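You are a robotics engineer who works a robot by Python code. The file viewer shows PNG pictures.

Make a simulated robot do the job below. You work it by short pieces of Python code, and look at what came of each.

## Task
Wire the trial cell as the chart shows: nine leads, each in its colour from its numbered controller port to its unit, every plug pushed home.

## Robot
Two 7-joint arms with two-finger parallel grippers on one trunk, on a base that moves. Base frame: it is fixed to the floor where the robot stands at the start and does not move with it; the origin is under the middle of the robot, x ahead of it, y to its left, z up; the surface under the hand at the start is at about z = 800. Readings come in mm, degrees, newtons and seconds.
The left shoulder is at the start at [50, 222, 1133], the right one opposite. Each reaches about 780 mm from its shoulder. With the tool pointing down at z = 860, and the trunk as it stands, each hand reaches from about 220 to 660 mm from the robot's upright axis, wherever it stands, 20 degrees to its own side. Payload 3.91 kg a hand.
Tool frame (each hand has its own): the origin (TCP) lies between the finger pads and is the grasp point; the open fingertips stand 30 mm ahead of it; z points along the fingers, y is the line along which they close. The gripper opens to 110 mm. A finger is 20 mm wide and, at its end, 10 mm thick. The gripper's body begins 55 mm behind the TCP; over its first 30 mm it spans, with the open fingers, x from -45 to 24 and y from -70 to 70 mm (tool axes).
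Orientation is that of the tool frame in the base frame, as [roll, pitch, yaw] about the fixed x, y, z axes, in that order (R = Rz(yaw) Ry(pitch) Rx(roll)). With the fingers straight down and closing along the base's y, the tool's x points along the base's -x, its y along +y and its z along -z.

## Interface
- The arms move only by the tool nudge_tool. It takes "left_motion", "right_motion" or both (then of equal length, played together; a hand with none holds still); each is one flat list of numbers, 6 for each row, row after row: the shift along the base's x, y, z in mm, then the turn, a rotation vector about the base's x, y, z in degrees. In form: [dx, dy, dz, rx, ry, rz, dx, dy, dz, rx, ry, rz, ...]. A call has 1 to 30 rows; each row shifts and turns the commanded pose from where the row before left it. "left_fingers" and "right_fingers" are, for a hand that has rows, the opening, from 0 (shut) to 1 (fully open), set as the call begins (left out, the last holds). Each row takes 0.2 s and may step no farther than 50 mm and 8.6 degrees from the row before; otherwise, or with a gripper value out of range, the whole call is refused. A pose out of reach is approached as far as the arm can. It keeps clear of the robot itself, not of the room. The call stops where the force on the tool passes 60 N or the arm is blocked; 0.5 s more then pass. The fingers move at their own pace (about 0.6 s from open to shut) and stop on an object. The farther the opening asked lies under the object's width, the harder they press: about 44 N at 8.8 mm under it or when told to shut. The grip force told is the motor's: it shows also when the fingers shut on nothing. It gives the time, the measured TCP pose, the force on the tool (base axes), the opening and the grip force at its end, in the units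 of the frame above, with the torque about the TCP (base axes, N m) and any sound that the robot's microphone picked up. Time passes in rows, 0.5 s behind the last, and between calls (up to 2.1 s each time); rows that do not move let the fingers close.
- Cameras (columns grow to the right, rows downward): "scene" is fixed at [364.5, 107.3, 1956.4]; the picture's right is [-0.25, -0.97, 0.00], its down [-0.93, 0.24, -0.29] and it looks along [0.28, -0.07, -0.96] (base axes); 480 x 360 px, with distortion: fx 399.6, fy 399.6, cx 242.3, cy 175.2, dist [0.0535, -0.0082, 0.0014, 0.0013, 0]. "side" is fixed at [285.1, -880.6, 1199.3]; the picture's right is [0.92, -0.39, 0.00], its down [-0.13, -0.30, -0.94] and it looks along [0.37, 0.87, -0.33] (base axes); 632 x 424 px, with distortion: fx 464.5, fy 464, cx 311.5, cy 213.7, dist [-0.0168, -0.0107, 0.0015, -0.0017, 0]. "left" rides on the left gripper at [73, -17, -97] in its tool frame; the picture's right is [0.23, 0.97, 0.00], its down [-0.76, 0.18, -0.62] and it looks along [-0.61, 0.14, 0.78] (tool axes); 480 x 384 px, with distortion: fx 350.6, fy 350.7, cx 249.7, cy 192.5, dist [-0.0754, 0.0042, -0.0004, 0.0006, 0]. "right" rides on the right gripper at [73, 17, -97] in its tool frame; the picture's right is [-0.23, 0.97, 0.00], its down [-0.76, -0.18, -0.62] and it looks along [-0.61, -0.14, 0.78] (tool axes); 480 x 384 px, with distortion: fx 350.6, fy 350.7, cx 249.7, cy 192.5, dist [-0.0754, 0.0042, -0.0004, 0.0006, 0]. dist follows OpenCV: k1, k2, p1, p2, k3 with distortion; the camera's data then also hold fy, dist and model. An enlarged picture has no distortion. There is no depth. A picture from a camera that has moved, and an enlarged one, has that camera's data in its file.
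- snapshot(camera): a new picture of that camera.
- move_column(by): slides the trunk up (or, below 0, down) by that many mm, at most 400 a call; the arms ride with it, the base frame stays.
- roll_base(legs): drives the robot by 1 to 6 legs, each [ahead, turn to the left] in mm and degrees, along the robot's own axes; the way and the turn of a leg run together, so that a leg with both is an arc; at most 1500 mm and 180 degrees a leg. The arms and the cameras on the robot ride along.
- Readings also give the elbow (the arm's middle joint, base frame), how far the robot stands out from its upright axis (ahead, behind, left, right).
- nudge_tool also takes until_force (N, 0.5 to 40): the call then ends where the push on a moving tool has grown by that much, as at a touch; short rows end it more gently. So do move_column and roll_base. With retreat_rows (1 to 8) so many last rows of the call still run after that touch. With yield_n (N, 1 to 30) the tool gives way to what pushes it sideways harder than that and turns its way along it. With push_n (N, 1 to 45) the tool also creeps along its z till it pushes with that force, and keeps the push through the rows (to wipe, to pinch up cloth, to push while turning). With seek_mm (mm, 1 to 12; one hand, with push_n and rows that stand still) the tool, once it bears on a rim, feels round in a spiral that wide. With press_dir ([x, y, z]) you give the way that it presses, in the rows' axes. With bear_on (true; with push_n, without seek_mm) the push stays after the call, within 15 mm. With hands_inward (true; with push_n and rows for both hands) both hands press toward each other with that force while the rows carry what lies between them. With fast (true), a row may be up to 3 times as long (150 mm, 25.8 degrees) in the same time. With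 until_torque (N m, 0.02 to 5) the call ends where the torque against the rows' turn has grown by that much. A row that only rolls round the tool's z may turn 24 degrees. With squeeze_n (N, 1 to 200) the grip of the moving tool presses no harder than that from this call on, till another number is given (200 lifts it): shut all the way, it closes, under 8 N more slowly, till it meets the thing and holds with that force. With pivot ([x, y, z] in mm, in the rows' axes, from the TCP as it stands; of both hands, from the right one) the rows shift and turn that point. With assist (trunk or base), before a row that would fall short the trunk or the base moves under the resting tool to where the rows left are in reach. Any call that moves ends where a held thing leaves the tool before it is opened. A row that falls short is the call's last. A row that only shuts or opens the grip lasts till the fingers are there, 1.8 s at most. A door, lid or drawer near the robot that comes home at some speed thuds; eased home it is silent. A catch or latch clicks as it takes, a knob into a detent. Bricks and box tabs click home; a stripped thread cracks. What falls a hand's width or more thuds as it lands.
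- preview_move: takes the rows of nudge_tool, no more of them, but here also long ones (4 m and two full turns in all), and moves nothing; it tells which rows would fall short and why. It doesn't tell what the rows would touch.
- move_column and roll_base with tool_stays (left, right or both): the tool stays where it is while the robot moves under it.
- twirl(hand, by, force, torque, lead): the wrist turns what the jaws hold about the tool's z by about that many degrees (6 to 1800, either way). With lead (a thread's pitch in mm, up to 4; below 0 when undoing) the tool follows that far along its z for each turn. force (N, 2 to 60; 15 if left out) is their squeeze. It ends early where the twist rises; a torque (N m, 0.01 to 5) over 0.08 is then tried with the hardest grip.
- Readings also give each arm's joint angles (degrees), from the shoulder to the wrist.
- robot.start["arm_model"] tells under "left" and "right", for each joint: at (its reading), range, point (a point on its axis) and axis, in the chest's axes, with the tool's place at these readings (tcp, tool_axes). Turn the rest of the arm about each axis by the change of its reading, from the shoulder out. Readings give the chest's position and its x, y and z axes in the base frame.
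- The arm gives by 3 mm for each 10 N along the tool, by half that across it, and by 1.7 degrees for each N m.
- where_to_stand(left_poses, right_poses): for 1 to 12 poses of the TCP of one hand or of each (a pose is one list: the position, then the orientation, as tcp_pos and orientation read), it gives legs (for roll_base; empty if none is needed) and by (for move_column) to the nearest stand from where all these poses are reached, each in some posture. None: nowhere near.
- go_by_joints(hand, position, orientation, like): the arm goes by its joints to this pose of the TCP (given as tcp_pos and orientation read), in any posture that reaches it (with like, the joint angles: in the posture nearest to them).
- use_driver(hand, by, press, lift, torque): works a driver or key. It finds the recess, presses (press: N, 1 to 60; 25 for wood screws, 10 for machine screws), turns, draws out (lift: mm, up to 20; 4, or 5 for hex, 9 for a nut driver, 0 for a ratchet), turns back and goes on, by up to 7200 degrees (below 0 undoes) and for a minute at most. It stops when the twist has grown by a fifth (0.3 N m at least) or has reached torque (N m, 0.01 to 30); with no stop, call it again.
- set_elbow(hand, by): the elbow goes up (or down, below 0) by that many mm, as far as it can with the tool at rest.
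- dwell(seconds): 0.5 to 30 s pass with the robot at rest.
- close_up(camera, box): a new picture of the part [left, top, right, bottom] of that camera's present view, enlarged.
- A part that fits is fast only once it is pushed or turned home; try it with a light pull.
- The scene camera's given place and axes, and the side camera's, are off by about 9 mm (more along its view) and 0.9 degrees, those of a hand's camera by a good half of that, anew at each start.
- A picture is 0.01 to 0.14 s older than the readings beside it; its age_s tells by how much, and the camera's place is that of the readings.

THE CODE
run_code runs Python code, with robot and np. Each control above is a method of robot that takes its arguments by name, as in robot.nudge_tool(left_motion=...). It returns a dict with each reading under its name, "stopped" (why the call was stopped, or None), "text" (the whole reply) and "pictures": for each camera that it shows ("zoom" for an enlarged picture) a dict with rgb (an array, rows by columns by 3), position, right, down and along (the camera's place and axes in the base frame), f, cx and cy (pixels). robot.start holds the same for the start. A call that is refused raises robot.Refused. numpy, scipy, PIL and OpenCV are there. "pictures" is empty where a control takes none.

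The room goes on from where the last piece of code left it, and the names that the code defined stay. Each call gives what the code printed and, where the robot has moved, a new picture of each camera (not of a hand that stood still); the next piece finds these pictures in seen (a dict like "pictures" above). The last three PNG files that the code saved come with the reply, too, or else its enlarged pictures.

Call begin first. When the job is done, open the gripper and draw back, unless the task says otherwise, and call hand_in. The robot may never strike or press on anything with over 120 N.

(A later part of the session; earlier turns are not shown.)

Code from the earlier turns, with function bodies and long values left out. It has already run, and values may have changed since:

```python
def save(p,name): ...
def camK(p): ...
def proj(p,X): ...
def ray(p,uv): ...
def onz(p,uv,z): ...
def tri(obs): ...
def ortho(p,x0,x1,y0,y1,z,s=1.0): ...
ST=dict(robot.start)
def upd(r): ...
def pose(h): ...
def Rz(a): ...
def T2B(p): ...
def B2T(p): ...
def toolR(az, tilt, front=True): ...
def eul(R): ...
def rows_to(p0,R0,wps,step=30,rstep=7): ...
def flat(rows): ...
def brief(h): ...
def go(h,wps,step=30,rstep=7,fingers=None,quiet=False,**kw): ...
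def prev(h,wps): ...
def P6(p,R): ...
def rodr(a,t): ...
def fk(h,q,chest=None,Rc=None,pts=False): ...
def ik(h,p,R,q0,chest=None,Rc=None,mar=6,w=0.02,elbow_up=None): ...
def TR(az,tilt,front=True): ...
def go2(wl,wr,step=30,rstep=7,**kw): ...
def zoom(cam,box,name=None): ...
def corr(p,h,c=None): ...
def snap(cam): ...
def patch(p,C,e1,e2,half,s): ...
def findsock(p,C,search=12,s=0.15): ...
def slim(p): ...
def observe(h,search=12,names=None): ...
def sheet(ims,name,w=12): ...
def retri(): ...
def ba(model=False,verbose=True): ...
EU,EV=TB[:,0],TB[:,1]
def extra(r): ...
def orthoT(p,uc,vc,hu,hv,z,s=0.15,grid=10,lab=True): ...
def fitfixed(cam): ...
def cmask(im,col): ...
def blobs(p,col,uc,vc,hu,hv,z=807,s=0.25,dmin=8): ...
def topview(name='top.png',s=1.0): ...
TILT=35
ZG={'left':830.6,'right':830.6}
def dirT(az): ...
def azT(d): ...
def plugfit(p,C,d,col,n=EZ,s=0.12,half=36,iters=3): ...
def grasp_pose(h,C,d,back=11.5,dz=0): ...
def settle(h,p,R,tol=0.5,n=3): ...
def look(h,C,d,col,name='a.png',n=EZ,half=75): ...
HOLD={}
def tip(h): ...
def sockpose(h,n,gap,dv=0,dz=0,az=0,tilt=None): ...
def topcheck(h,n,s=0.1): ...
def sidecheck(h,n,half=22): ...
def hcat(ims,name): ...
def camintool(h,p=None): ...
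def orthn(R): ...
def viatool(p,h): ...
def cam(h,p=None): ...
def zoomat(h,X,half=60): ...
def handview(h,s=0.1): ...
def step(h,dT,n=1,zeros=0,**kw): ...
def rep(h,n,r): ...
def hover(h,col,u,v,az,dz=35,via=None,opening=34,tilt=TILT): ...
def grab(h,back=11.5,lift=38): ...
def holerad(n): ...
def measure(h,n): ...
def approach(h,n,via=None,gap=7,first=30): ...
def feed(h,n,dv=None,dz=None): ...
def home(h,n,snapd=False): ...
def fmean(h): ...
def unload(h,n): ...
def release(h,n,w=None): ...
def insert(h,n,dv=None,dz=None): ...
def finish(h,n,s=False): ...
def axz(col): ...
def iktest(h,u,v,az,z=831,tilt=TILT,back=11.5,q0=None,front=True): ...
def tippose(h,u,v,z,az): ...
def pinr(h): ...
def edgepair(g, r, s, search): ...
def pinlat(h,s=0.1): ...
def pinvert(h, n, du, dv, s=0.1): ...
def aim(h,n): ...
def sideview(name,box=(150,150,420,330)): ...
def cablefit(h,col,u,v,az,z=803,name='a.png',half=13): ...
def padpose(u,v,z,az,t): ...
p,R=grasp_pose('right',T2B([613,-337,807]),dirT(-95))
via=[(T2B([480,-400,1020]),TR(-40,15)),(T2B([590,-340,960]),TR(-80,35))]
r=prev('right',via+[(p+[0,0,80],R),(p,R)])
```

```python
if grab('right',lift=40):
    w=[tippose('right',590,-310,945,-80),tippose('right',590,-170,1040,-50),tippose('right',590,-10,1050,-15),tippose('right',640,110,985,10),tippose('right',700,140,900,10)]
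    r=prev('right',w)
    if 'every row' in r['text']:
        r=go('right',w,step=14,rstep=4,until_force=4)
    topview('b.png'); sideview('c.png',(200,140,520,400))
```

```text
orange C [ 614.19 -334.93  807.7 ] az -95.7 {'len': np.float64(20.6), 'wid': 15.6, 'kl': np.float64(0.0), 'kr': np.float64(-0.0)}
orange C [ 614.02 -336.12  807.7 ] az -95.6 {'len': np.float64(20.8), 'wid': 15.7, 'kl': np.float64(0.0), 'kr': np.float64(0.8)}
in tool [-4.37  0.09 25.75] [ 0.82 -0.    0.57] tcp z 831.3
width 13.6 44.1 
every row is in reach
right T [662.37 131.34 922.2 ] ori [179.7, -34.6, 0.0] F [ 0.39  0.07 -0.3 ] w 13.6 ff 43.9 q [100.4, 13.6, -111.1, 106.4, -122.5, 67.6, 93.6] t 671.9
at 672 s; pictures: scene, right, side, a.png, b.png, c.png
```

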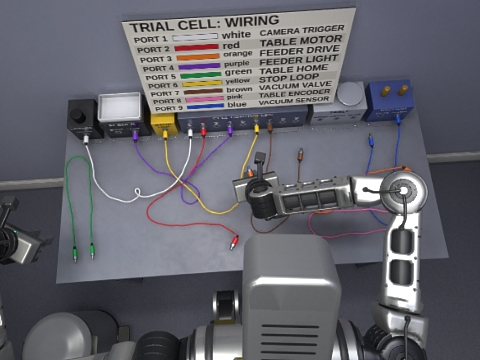

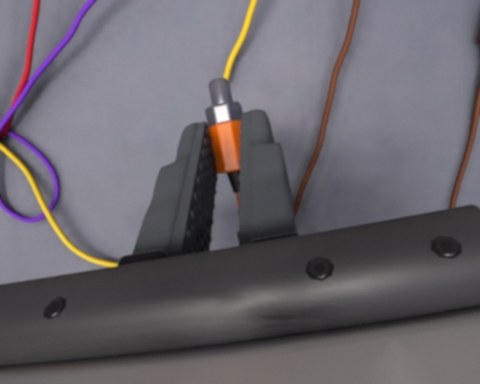

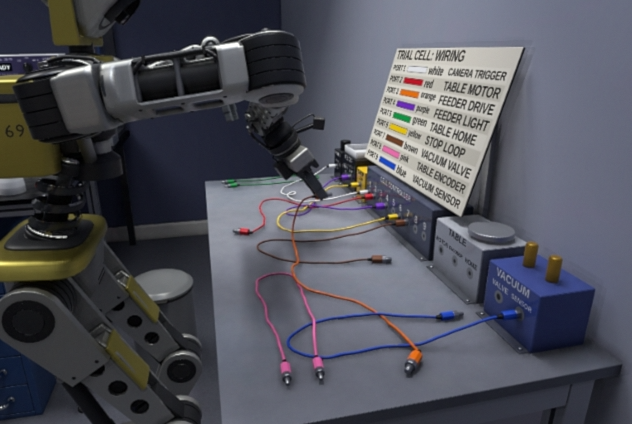

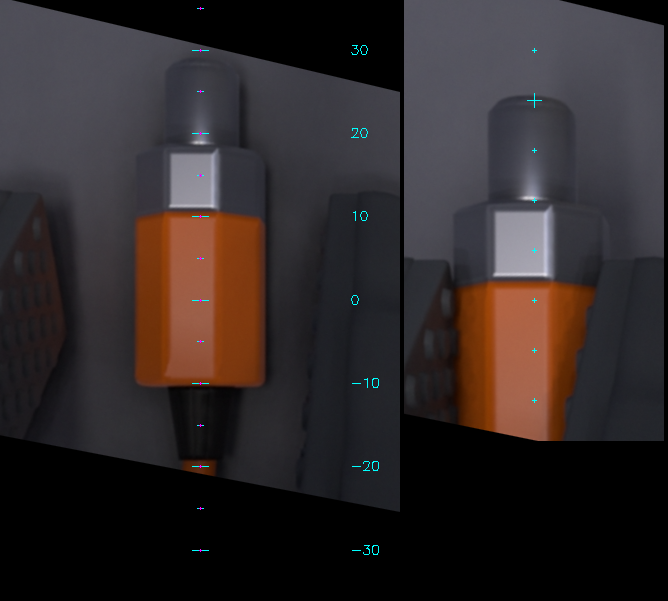

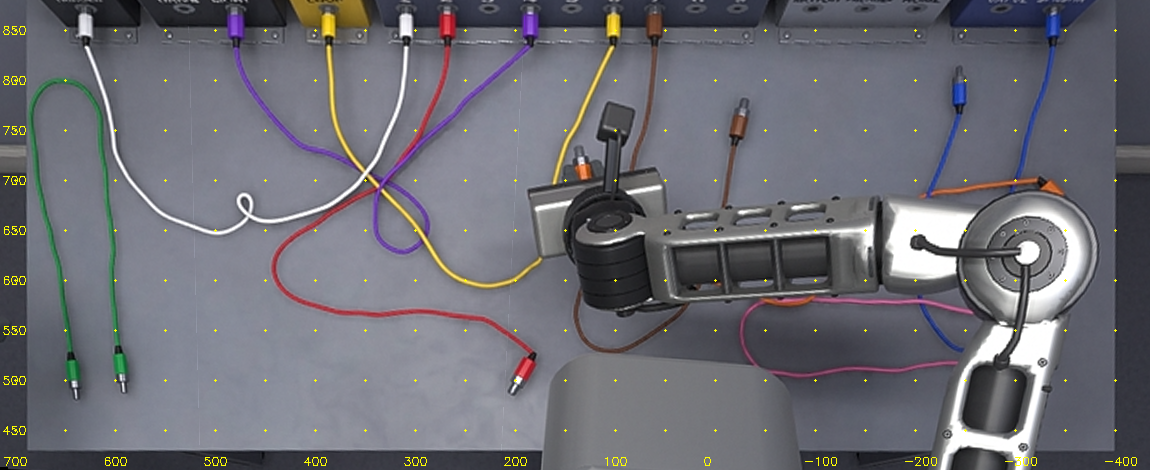

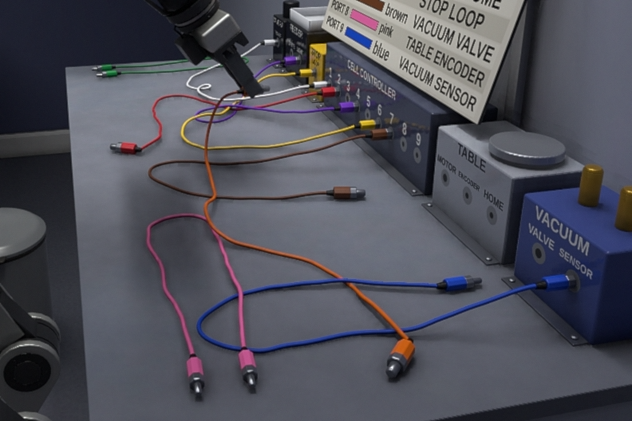

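```python
def putdown(h,u,v,az,opening=27,up=60):
    # u,v: where the body's middle is to lie
    R=TR(az,TILT); p=T2B([u,v,0])-R@HOLD[h]['C']; p[2]=ZG[h]+0.8
    r=go(h,[(p+[0,0,15],R)],step=8,rstep=3,until_force=4,quiet=True)
    if r['stopped']: return False
    r=go(h,[(p,R)],step=3,until_force=4)
    r=upd(robot.nudge_tool(**{h+'_motion':[0]*18,h+'_fingers':opening/110})); del HOLD[h]
    go(h,[(pose(h)[0]+[0,0,up],None)],step=10,quiet=True); return True
w=[tippose('right',735,200,900,5),tippose('right',725,232,860,0)]
r=prev('right',w+[tippose('right',715,232,808,0)])
if 'every row' in r['text']:
    r=go('right',w,step=8,rstep=4,until_force=3)
    if not r['stopped']: putdown('right',686,230,0)
    save(snap('right'),'c.png')
    if 'right' not in HOLD: go('right',[(T2B([640,50,1000]),TR(0,35)),(T2B([500,-420,1050]),TR(0,20))],step=25)
topview('a.png'); sideview('b.png',(200,140,520,400))
```

```text
every row is in reach
right T [684.32 229.61 884.  ] ori [-180.0, -35.2, -9.5] F [ 0.63 -0.09 -0.4 ] w 13.6 ff 44.1 q [92.3, -8.9, -110.8, 79.1, -120.9, 70.8, 98.4] t 677.4
right T [675.57 227.37 832.  ] ori [-179.7, -35.2, -10.0] F [-0.41  0.03  0.1 ] w 13.6 ff 44.0 q [86.5, -10.2, -115.0, 77.5, -126.3, 68.5, 102.8] t 680.8
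right T [ 496.67 -420.09 1049.  ] ori [-179.4, -20.1, -10.1] F [-0.76  0.88 -0.6 ] w 27.7 ff 0.1 q [125.9, 107.9, -96.6, 106.1, -91.6, 99.5, -2.2] t 689.8
at 690 s; pictures: scene, right, side, c.png, a.png, b.png
```

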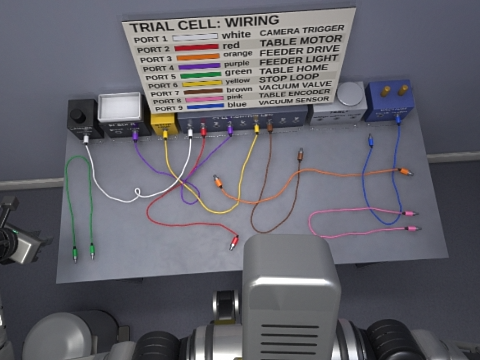

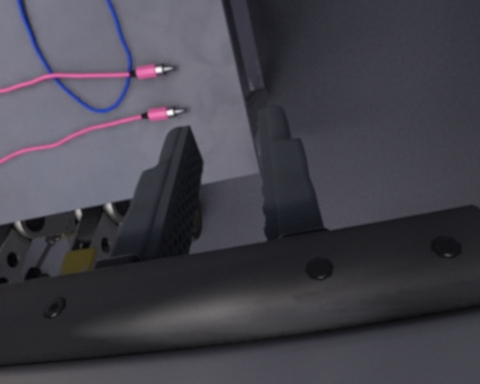

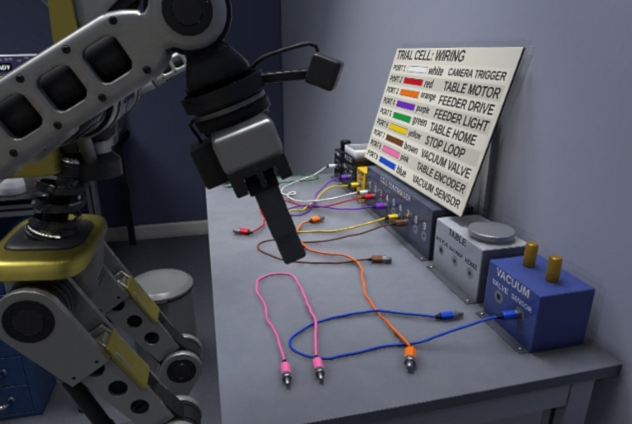

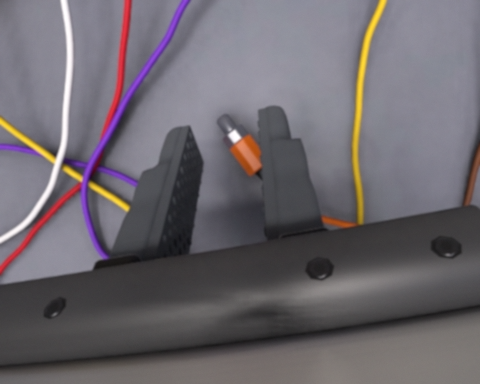

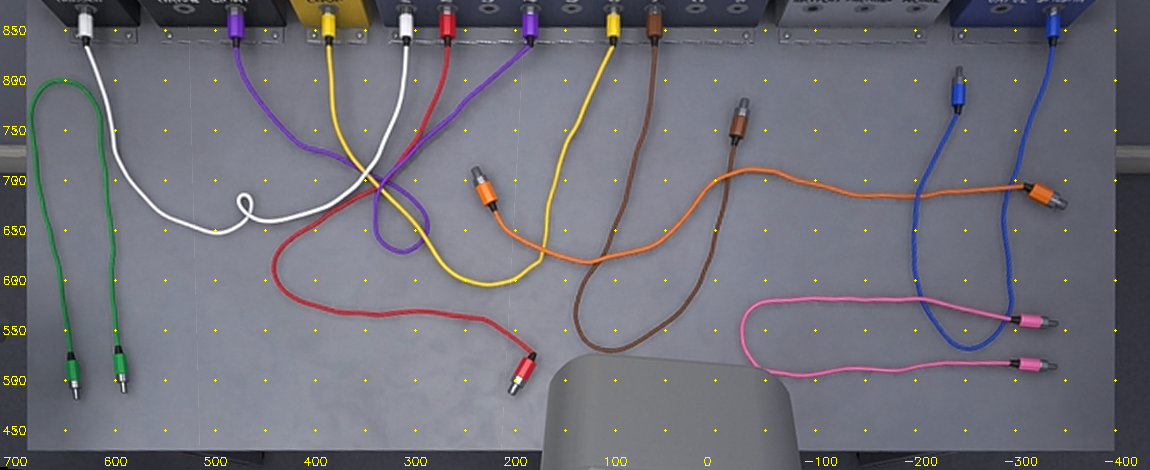

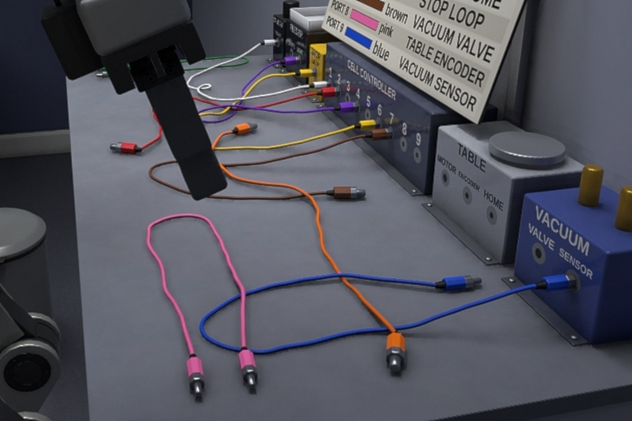

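```python
hover('right','blue',784,-243,-2,via=[(T2B([680,-300,1000]),TR(0,35))],opening=30)
```

```text
right T [ 773.19 -241.62  866.1 ] ori [179.6, -34.7, -11.9] F [-0.45  0.23  0.  ] w 30.5 ff 0.0 q [95.4, 55.5, -119.8, 85.3, -112.0, 37.3, 47.1] t 694.4
blue C [ 782.47 -243.97  805.6 ] az -2.1 {'len': np.float64(20.6), 'wid': 13.0, 'kl': np.float64(-0.0), 'kr': np.float64(0.1)}
at 694 s; pictures: scene, right, side, a.png
```

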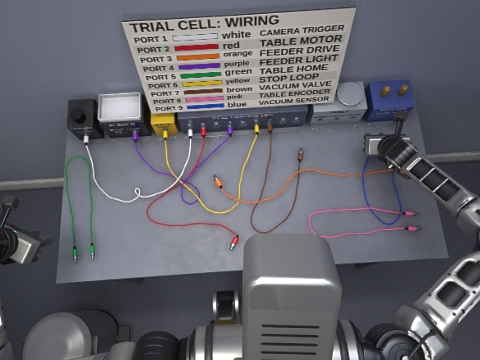

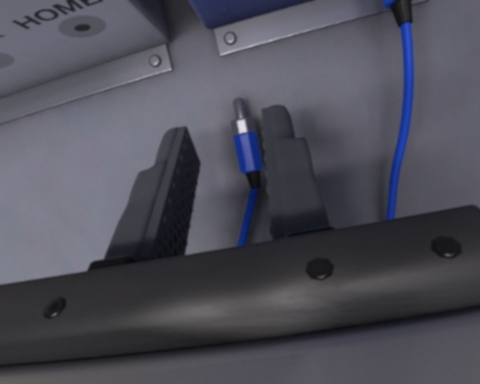

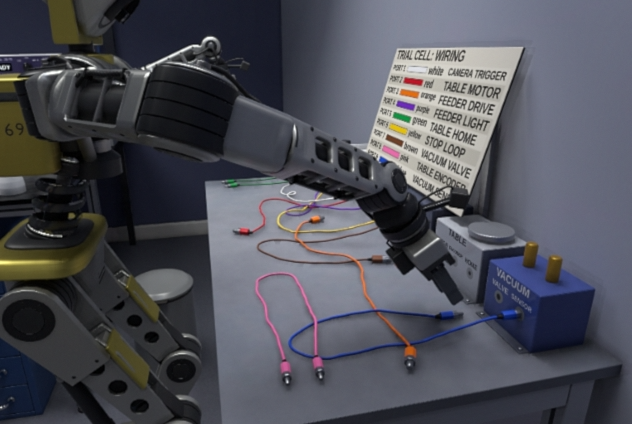

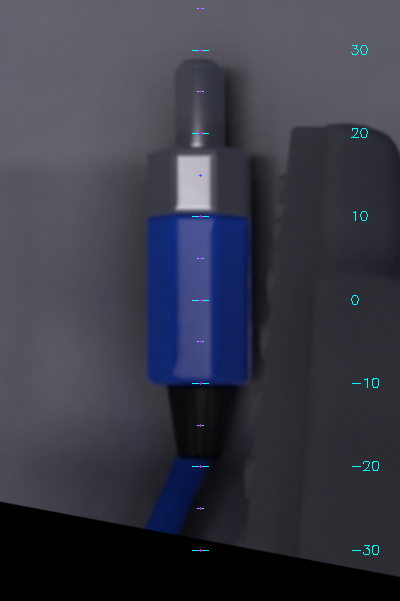

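```python
if grab('right',lift=42):
    w=[tippose('right',800,-160,860,15),tippose('right',760,-70,860,30),tippose('right',690,-25,850,35)]
    r=go('right',w,step=10,rstep=4,until_force=3)
    if not r['stopped']: putdown('right',642,-50,35,opening=24)
    if 'right' not in HOLD: go('right',[(T2B([600,-150,1000]),TR(0,35)),(T2B([480,-440,1050]),TR(-30,20))],step=25)
topview('b.png'); sideview('c.png',(200,140,520,400))
```

```text
blue C [ 783.06 -242.57  805.6 ] az -2.3 {'len': np.float64(20.6), 'wid': 13.0, 'kl': np.float64(-0.0), 'kr': np.float64(-0.1)}
blue C [ 784.24 -243.13  805.6 ] az -2.5 {'len': np.float64(20.6), 'wid': 13.0, 'kl': np.float64(-0.0), 'kr': np.float64(-0.1)}
in tool [-4.78 -0.6  27.3 ] [0.82 0.01 0.57] tcp z 830.7
width 10.6 44.2 
right T [658.4  -48.55 875.  ] ori [179.9, -35.1, 25.3] F [-0.13 -0.43 -0.1 ] w 10.6 ff 44.1 q [96.2, 54.5, -118.8, 116.4, -122.7, 37.7, 42.5] t 709.5
right T [633.69 -57.05 831.2 ] ori [-179.8, -34.9, 24.8] F [-0.53  0.11  0.1 ] w 10.6 ff 43.9 q [87.8, 56.4, -119.2, 117.5, -135.7, 35.6, 49.5] t 713.0
right T [ 480.14 -440.45 1048.8 ] ori [179.9, -19.6, -39.7] F [-0.28 -0.15 -0.8 ] w 23.9 ff 0.1 q [122.2, 109.6, -93.9, 110.0, -101.0, 101.2, 26.2] t 719.8
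at 720 s; pictures: scene, right, side, a.png, b.png, c.png
```

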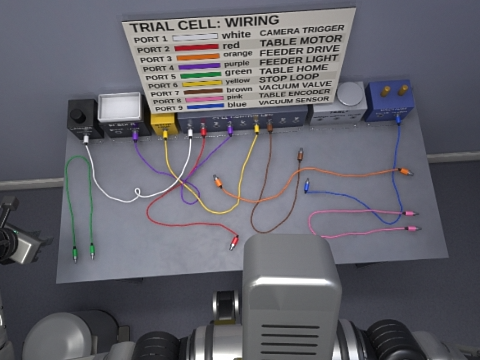

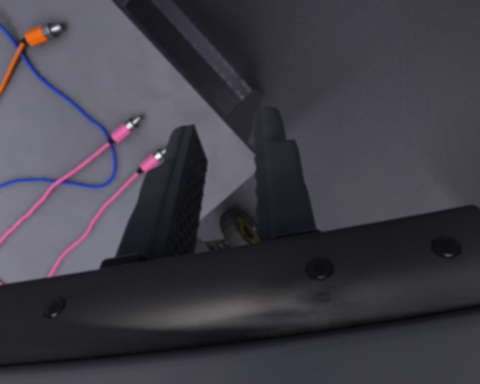

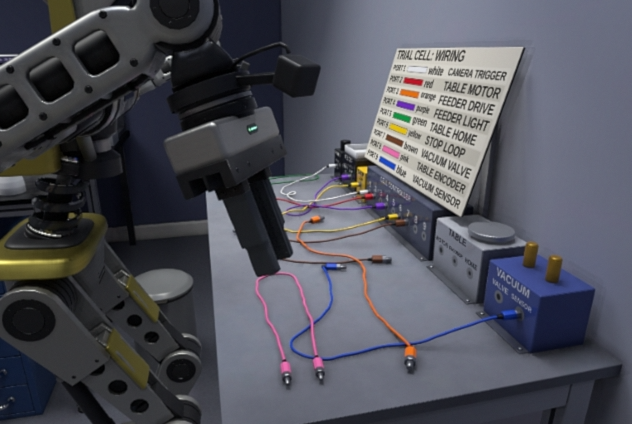

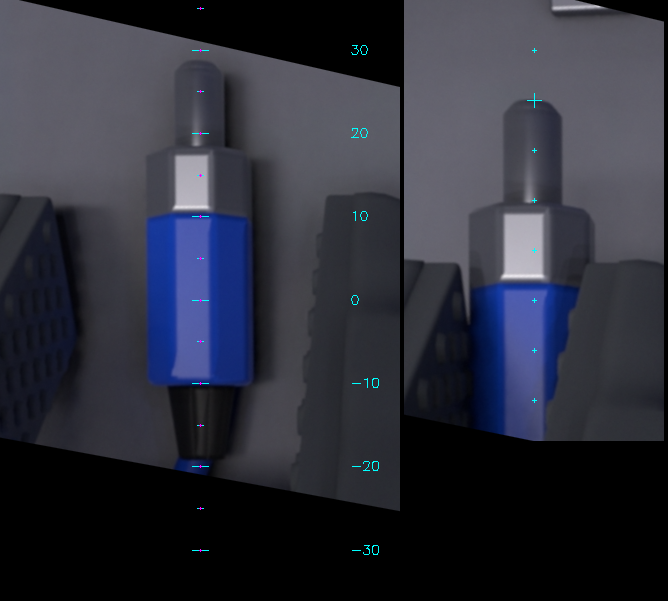

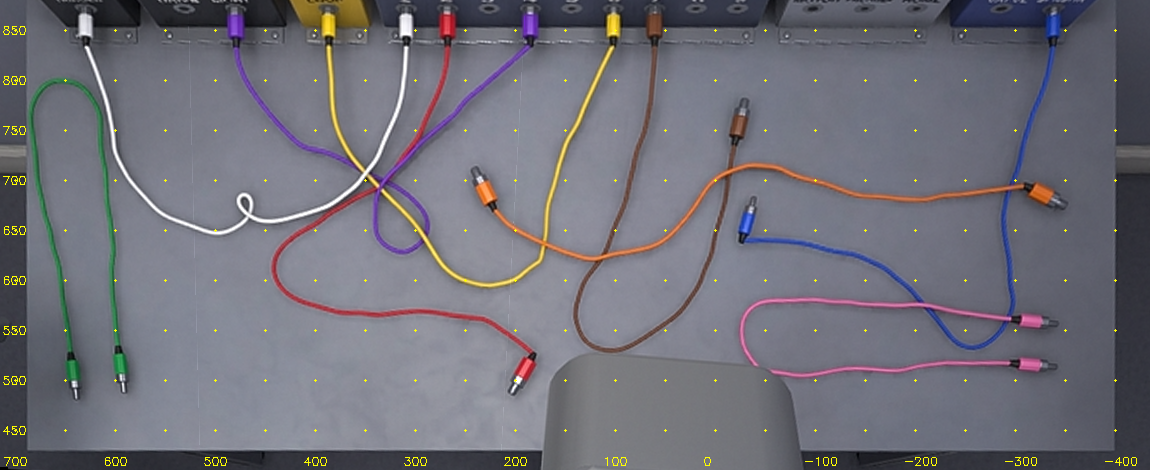

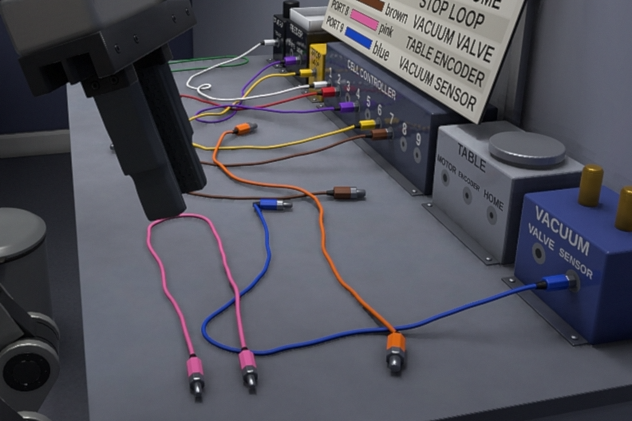

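```python
save(zoom('side',(375,325,450,385)),'c.png')
p,R=grasp_pose('right',T2B([685,-330,807]),dirT(-120))
via=[(T2B([620,-350,980]),TR(-90,35))]
r=prev('right',via+[(p+[0,0,80],R),(p,R)])
if 'every row' in r['text']: hover('right','orange',685,-330,-120,via=via,opening=32)
import shutil; shutil.copy('a.png','b.png')
hover('left','orange',692,230,27,via=[(T2B([620,400,1020]),TR(0,30))],opening=32)
```

```text
every row is in reach
right T [ 690.66 -320.97  866.3 ] ori [-179.9, -34.7, -129.8] F [-0.12 -1.04  0.3 ] w 31.8 ff 0.1 q [86.1, 41.1, -107.5, 59.1, -105.4, 97.2, 138.7] t 724.4
orange C [ 688.05 -325.8   807.7 ] az -116.9 {'len': np.float64(20.6), 'wid': 15.5, 'kl': np.float64(-0.3), 'kr': np.float64(0.0)}
left T [682.38 225.62 865.  ] ori [-179.9, -34.8, 16.9] F [-0.64 -0.42  0.6 ] w 32.7 ff 0.1 q [95.4, 20.6, -118.5, 103.7, -124.5, 78.5, 121.0] t 729.8
orange C [684.47 227.73 807.7 ] az 26.1 {'len': np.float64(20.4), 'wid': 15.1, 'kl': np.float64(-0.4), 'kr': np.float64(0.4)}
at 730 s; pictures: scene, right, left, side, c.png, b.png, a.png
```

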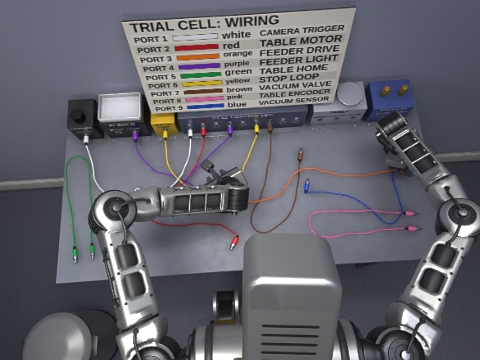

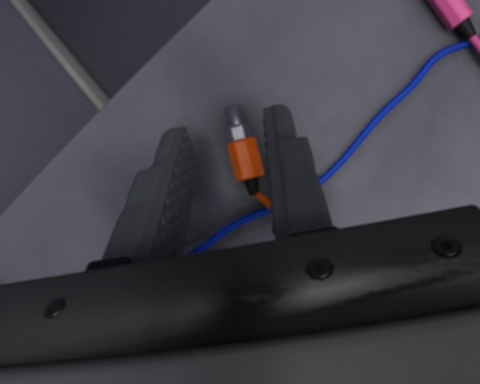

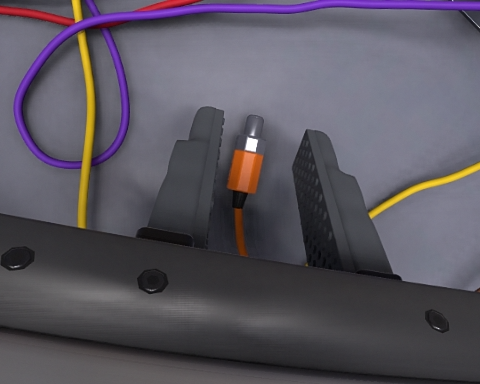

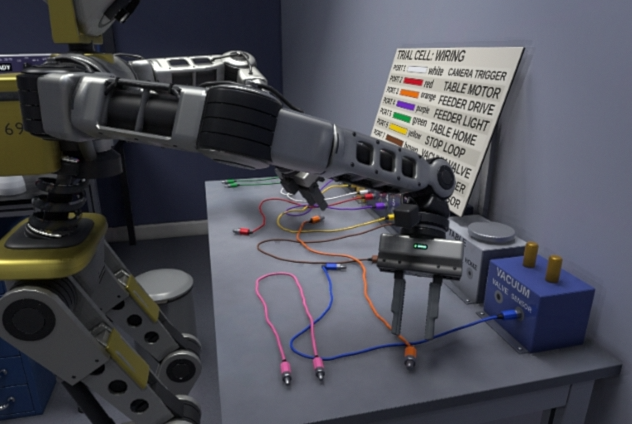

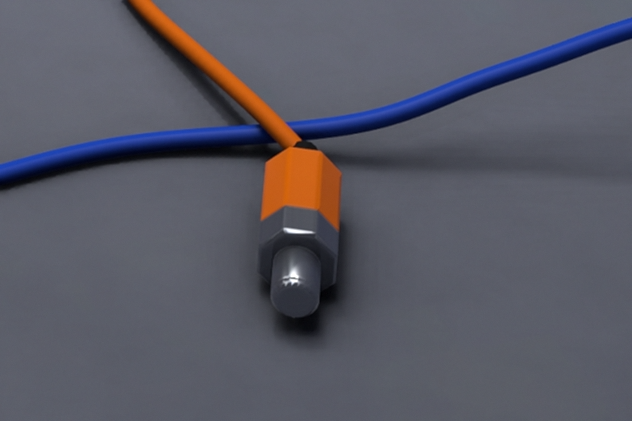

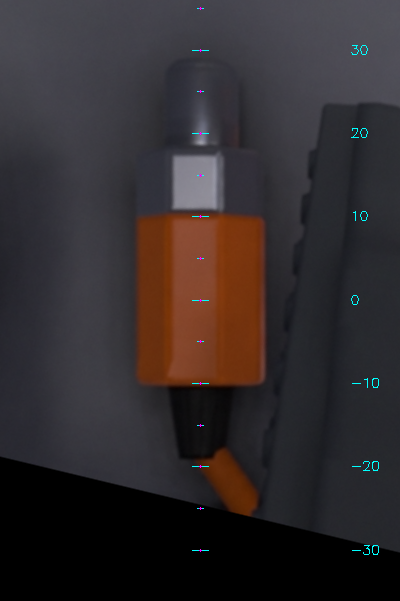

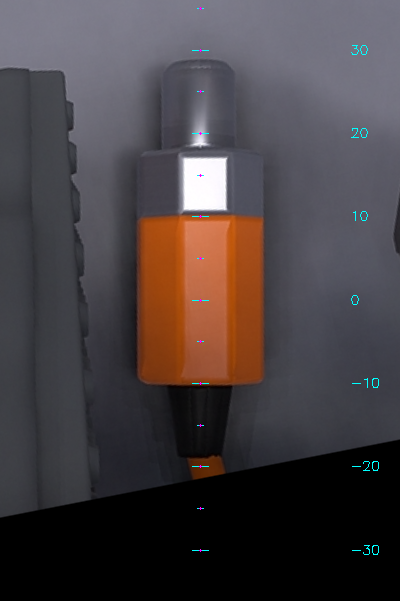

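```python
ok=grab('right',lift=0); shutil.copy('a.png','b.png')
ok=ok and grab('left',lift=0)
def rows2(wl,wr,step=14,rstep=4):
    pl,Rl=pose('left'); pr,Rr=pose('right'); A=[];B=[]
    for (p1,R1),(p2,R2) in zip(wl,wr):
        n=max(len(rows_to(pl,Rl,[(p1,R1)],step,rstep)),len(rows_to(pr,Rr,[(p2,R2)],step,rstep)))
        A+=[list(np.array(rows_to(pl,Rl,[(p1,R1)],1e4,179)[0])/n)]*n; B+=[list(np.array(rows_to(pr,Rr,[(p2,R2)],1e4,179)[0])/n)]*n
        pl,Rl,pr,Rr=p1,R1,p2,R2
    return A,B
def both(wl,wr,step=14,rstep=4,**kw):
    A,B=rows2(wl,wr,step,rstep)
    for i in range(0,len(A),30):
        r=upd(robot.nudge_tool(left_motion=flat(A[i:i+30]),right_motion=flat(B[i:i+30]),**kw)); e=extra(r)
        if r['stopped'] or e: print('stopped:',r['stopped'],'|',e); break
    brief('left'); brief('right'); return not (r['stopped'] or e)
def prev2(wl,wr):
    A,B=rows2(wl,wr,4000,170); r=robot.preview_move(left_motion=flat(A),right_motion=flat(B)); print(r['text']); return 'every row' in r['text']
if ok:
    L=lambda *a: tippose('left',*a); Rr_=lambda *a: tippose('right',*a)
    wl=[L(710,240,870,26),L(700,250,1010,15),L(660,400,1060,0),L(650,520,1070,0),L(700,520,975,0),L(775,519,885,0)]
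    wr=[Rr_(678,-340,870,-115),Rr_(680,-250,1010,-85),Rr_(660,-60,1060,-35),Rr_(650,200,1070,0),Rr_(700,215,975,0),Rr_(775,224,885,0)]
    prev2(wl+[L(790,519,875,0)],wr+[Rr_(865,224,844,0)])
```

```text
orange C [ 687.93 -326.68  807.7 ] az -116.6 {'len': np.float64(20.6), 'wid': 15.5, 'kl': np.float64(0.3), 'kr': np.float64(-0.1)}
orange C [ 688.25 -327.11  807.7 ] az -116.6 {'len': np.float64(20.6), 'wid': 15.6, 'kl': np.float64(0.0), 'kr': np.float64(-0.0)}
in tool [-3.71 -0.24 25.57] [ 0.82 -0.    0.57] tcp z 830.8
width 13.3 43.5 
orange C [685.19 226.81 807.7 ] az 25.9 {'len': np.float64(20.5), 'wid': 15.2, 'kl': np.float64(-0.8), 'kr': np.float64(-0.5)}
orange C [685.14 228.42 807.7 ] az 26.3 {'len': np.float64(20.4), 'wid': 15.4, 'kl': np.float64(-0.3), 'kr': np.float64(0.2)}
in tool [-4.61 -0.7  25.05] [ 0.82 -0.01  0.57] tcp z 830.9
width 13.2 43.8 
every row is in reach
at 737 s; pictures: scene, right, left, side, b.png, a.png
```

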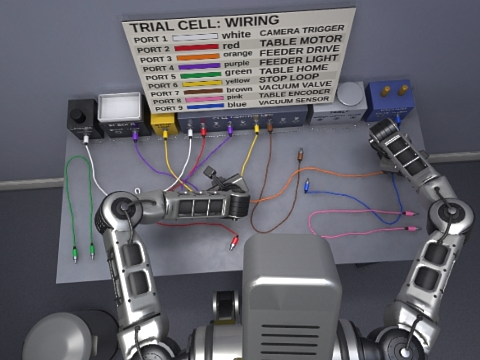

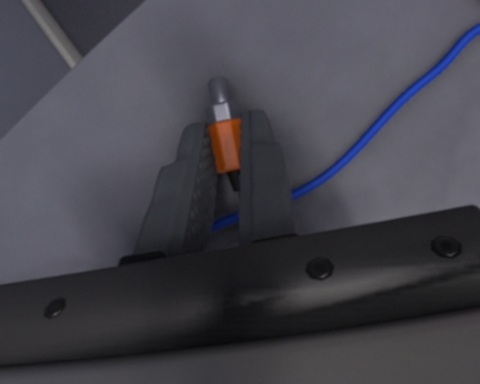

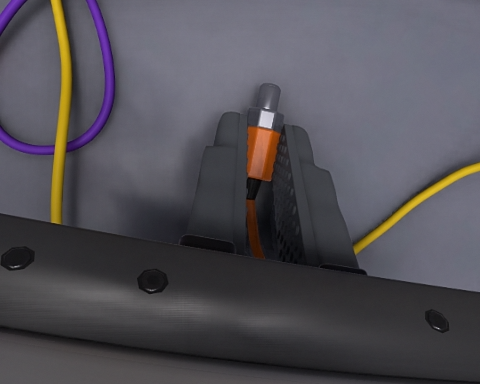

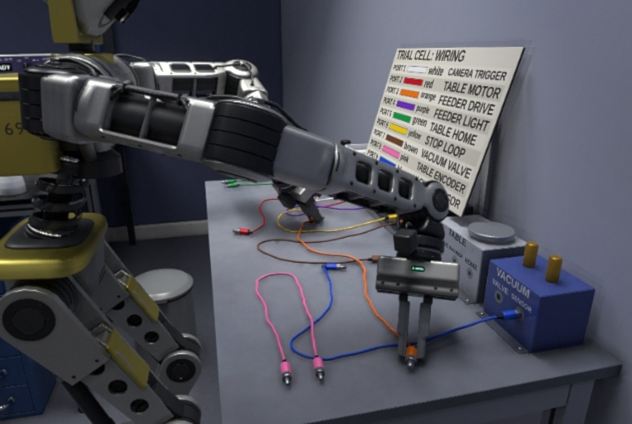

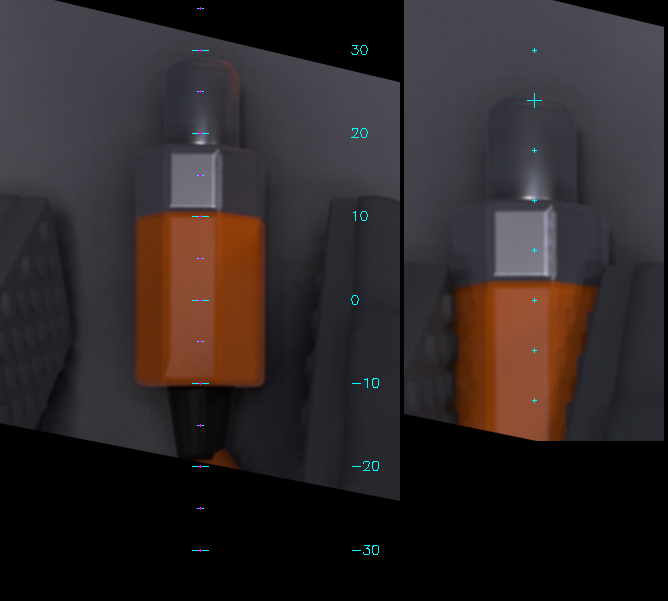

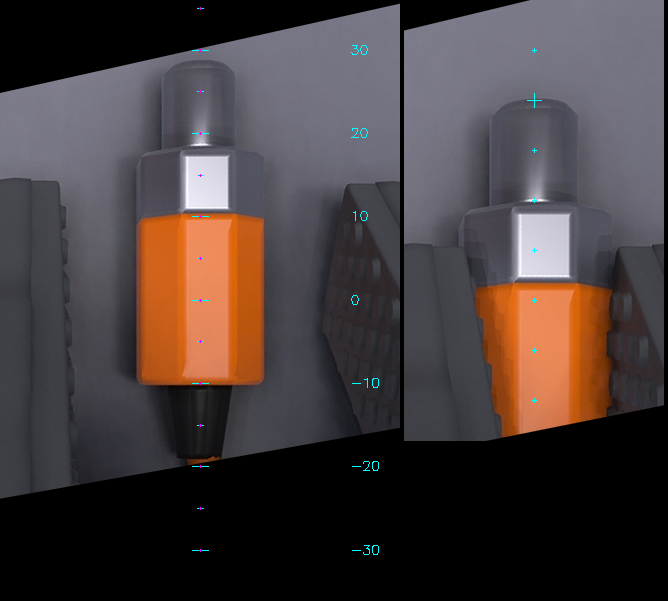

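```python
ok=both(wl[:4],wr[:4],until_force=4)
sideview('b.png',(200,40,520,300))
```

```text
left T [ 608.8   518.82 1094.4 ] ori [179.6, -34.9, -9.5] F [ 0.42 -0.64 -0.4 ] w 13.2 ff 44.1 q [125.1, 91.7, -99.8, 119.5, -94.9, 81.8, 29.2] t 763.8
right T [ 610.88  199.67 1093.2 ] ori [-179.8, -35.2, -10.1] F [ 0.16  0.23 -0.3 ] w 13.3 ff 44.0 q [119.2, 0.7, -94.3, 98.6, -96.6, 86.0, 97.8] t 763.8
at 764 s; pictures: scene, right, left, side, b.png
```

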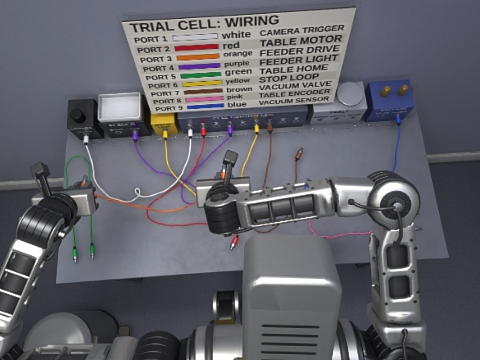

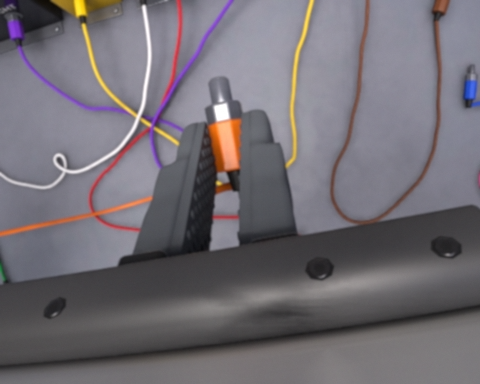

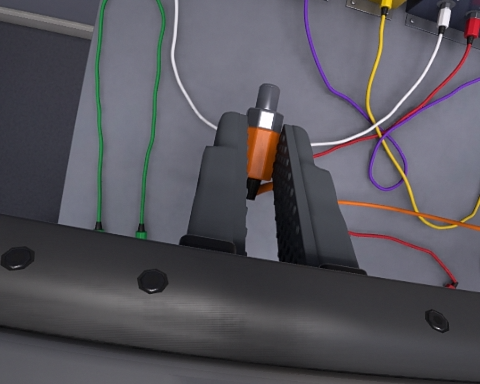

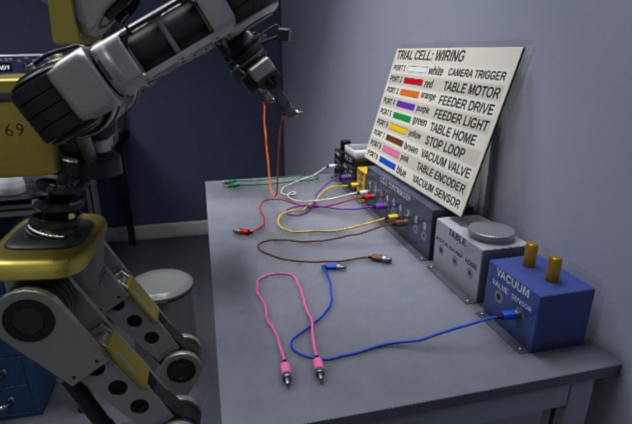

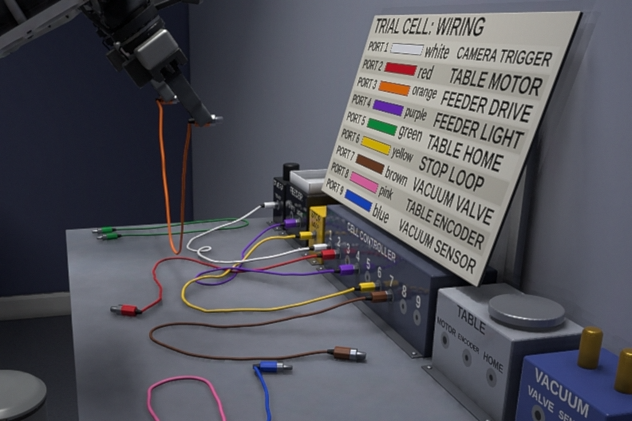

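```python
ok=both(wl[4:],wr[4:],until_force=4)
if ok:
    approach('right','p3',via=[Rr_(830,224,872,0)],first=13)
```

```text
left T [736.56 519.2  908.7 ] ori [-179.9, -34.9, -9.9] F [-0.39 -0.68 -0.6 ] w 13.2 ff 43.6 q [103.9, 69.7, -120.8, 95.6, -108.2, 41.7, 37.0] t 773.3
right T [732.88 222.5  908.1 ] ori [179.6, -35.1, -9.7] F [ 1.09 -1.03 -0.6 ] w 13.3 ff 43.8 q [95.8, -10.1, -112.7, 69.0, -113.1, 65.5, 89.2] t 773.3
right T [805.94 222.12 866.8 ] ori [-179.8, -34.9, -10.1] F [0.64 0.42 0.  ] w 13.3 ff 44.0 q [84.5, -18.8, -112.6, 36.9, -110.1, 56.1, 69.1] t 776.6
pin lateral 0.0 (0.192) tip-sock [-7.16 -1.16  0.47] hole at du -1.2 dv -0.7 (0.43) pin height by side -0.7 (0.150) => move v 0.5 z 0.7
at 777 s; pictures: scene, right, left, side, b.png
```

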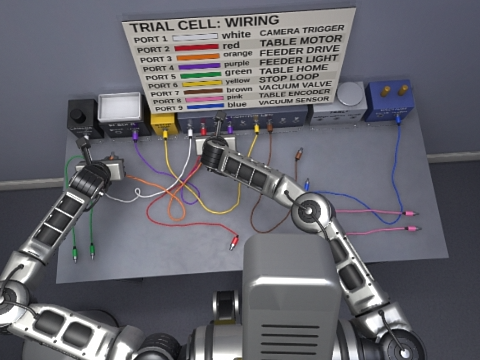

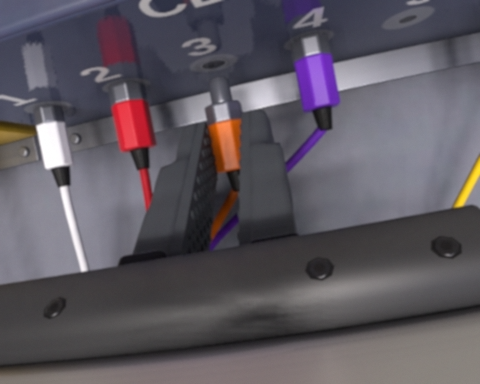

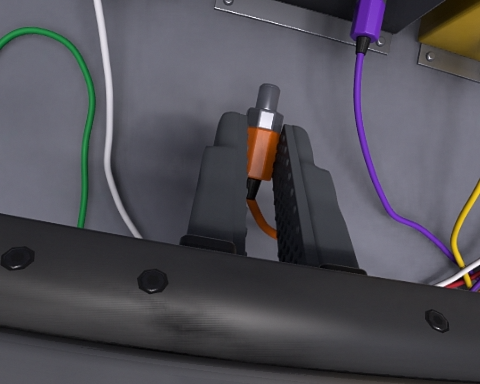

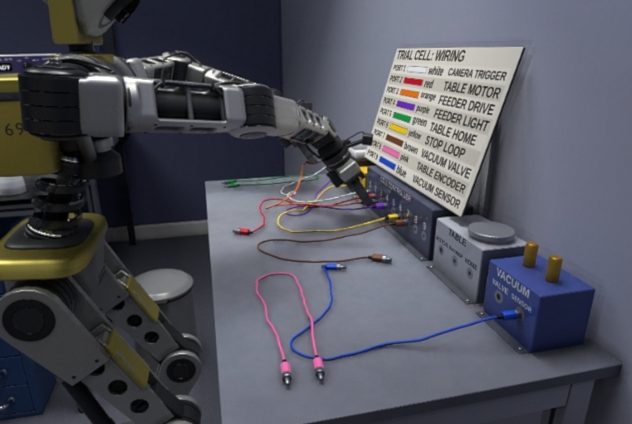

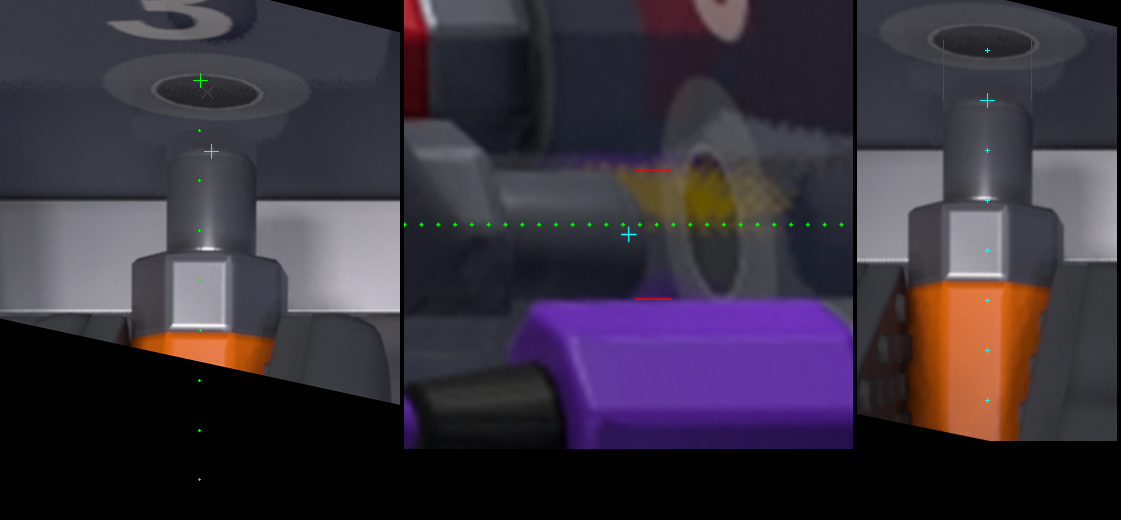

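```python
pp,RR=pose('right'); prev('right',[(pp+18*EU,RR),(pp+30*EU,RR)])
print(ST['trunk travel left (down, up)'],ST['chest position'])
```

```text
right hand would fall short: row 2 (row 2: joint 2 at its end (1 is at the shoulder); short by 11.0 mm and 0.0 degrees; the last pose is in reach with the trunk moved by -100.0 mm; with assist the robot looks for a place from which the rows are in reach)
[-375.0, 107.0] [213.3, 85.2, 1133.9]
at 777 s; pictures: scene, side
```

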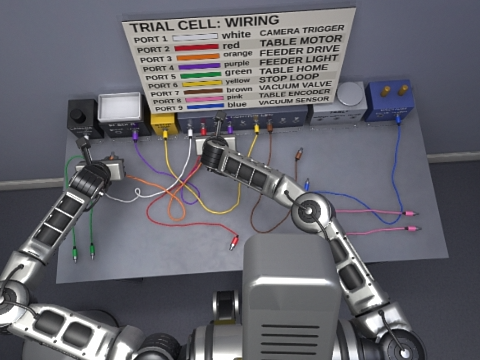

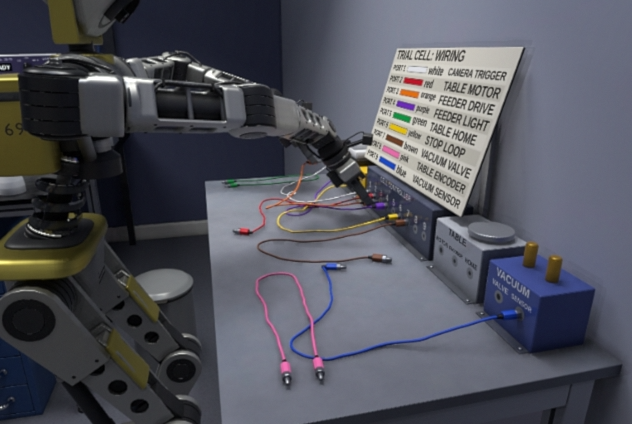

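```python
go('right',[Rr_(835,224,872,0),Rr_(775,224,885,0)],step=8)
r=upd(robot.roll_base(legs=[[35,0]])); print(r['stopped'],extra(r),B2T([*ST['robot x, y, heading'][:2],0]),ST['robot x, y, heading']); brief('left'); brief('right')
r=prev('right',[Rr_(830,224,872,0),Rr_(845,224,844,0),Rr_(878,224,844,0)])
if 'every row' in r['text']: approach('right','p3',via=[Rr_(830,224,872,0)],first=13)
```

```text
right T [735.05 224.   908.3 ] ori [179.5, -35.1, -9.7] F [-0.37  0.95 -0.1 ] w 13.3 ff 44.4 q [95.4, -10.4, -112.9, 68.2, -113.1, 65.2, 89.0] t 779.3
None  [230.52 122.38   0.  ] [248.2, 80.7, -10.6]
left T [770.   518.37 909.9 ] ori [-179.9, -34.9, -9.8] F [ 0.02 -0.1  -0.7 ] w 13.2 ff 44.3 q [103.6, 69.7, -120.9, 95.5, -108.5, 41.3, 37.3] t 780.4
right T [769.74 224.2  907.8 ] ori [179.6, -35.0, -9.8] F [ 0.48  0.18 -0.3 ] w 13.3 ff 43.4 q [95.4, -10.4, -112.8, 68.1, -113.1, 65.2, 88.9] t 780.4
every row is in reach
right T [805.14 223.2  867.  ] ori [179.5, -35.3, -9.7] F [-0.36  0.34  0.4 ] w 13.3 ff 44.2 q [87.9, -14.5, -115.0, 53.1, -114.2, 59.2, 81.7] t 782.9
pin lateral 0.0 (0.181) tip-sock [-7.79 -0.31  0.94] hole at du -1.7 dv 0.3 (0.42) pin height by side -0.7 (0.152) => move v 0.6 z 0.7
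at 783 s; pictures: scene, left, side, b.png
```

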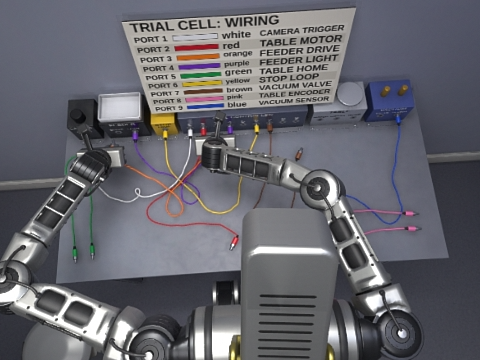

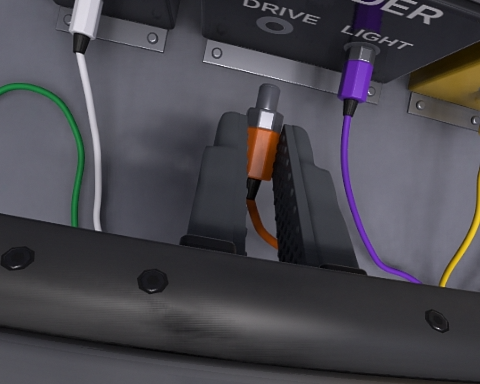

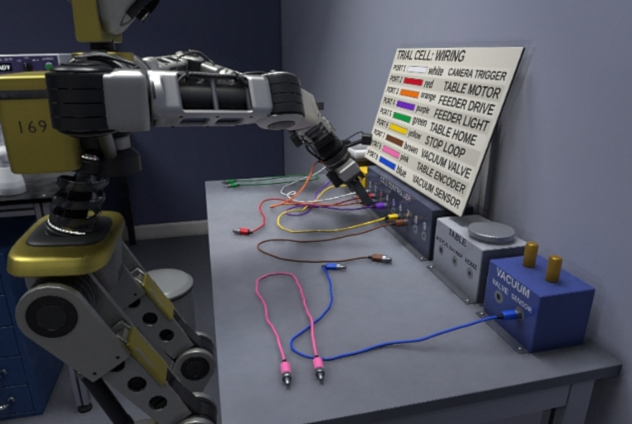

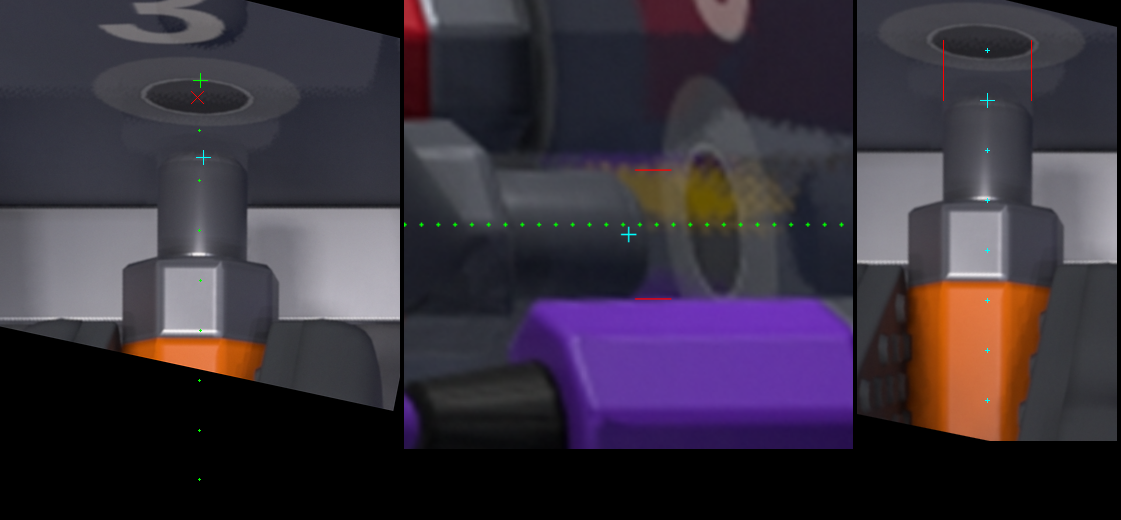

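```python
if insert('right','p3'):
    shutil.copy('c.png','a.png')
    go('right',[(T2B([700,120,1000]),TR(0,35)),(T2B([600,-300,1050]),TR(0,25)),(T2B([330,-480,1020]),TR(-30,0))],step=25)
    approach('left','drive')
```

```text
tip-sock [-4.45  1.77  1.21] F [-0.75  0.78 -0.4 ] M [-0.03 -0.02 -0.01] w 13.3 | 
  tip-sock [ 4.21 -0.47  1.3 ] F [ 0.79  0.14 -0.4 ] M [-0.01 -0.02 -0.01] w 13.3 | stopped in row 14 (right hand): the force on the tool changed by as much as was asked; the commanded pose now lies on the row's line, as far along as the tool got
  tip-sock [9.53 0.26 1.16] F [-3.21 -1.38  2.2 ] M [-0.04  0.   -0.02] w 13.3 | heard: snap | stopped in row 16 (right hand): the force on the tool changed by as much as was asked; the commanded pose now lies on the row's line, as far along as the tool got
  unloaded [-0.25  0.01  0.24]
  pull [2.46 0.53 0.05] tip [9.58 0.16 1.18] 
  back [ 0.41 -0.5   0.18] 
released p3 
right T [ 331.24 -479.47 1019.  ] ori [-179.6, 0.1, -40.0] F [ 0.35 -0.24  0.9 ] w 25.5 ff 0.0 q [83.5, 133.0, -74.9, 104.7, -82.6, 98.8, 2.2] t 806.7
left T [806.03 517.89 868.4 ] ori [-179.9, -35.4, -10.3] F [-0.28  0.46 -0.3 ] w 13.2 ff 43.9 q [93.4, 61.4, -118.4, 83.3, -107.1, 33.4, 35.9] t 810.1
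pin lateral -0.2 (0.371) tip-sock [-7.91  0.18  2.33] hole at du -1.1 dv -0.1 (0.45) pin height by side -1.7 (0.291) => move v -0.3 z 1.7
at 810 s; pictures: scene, right, left, side, c.png, a.png, b.png
```

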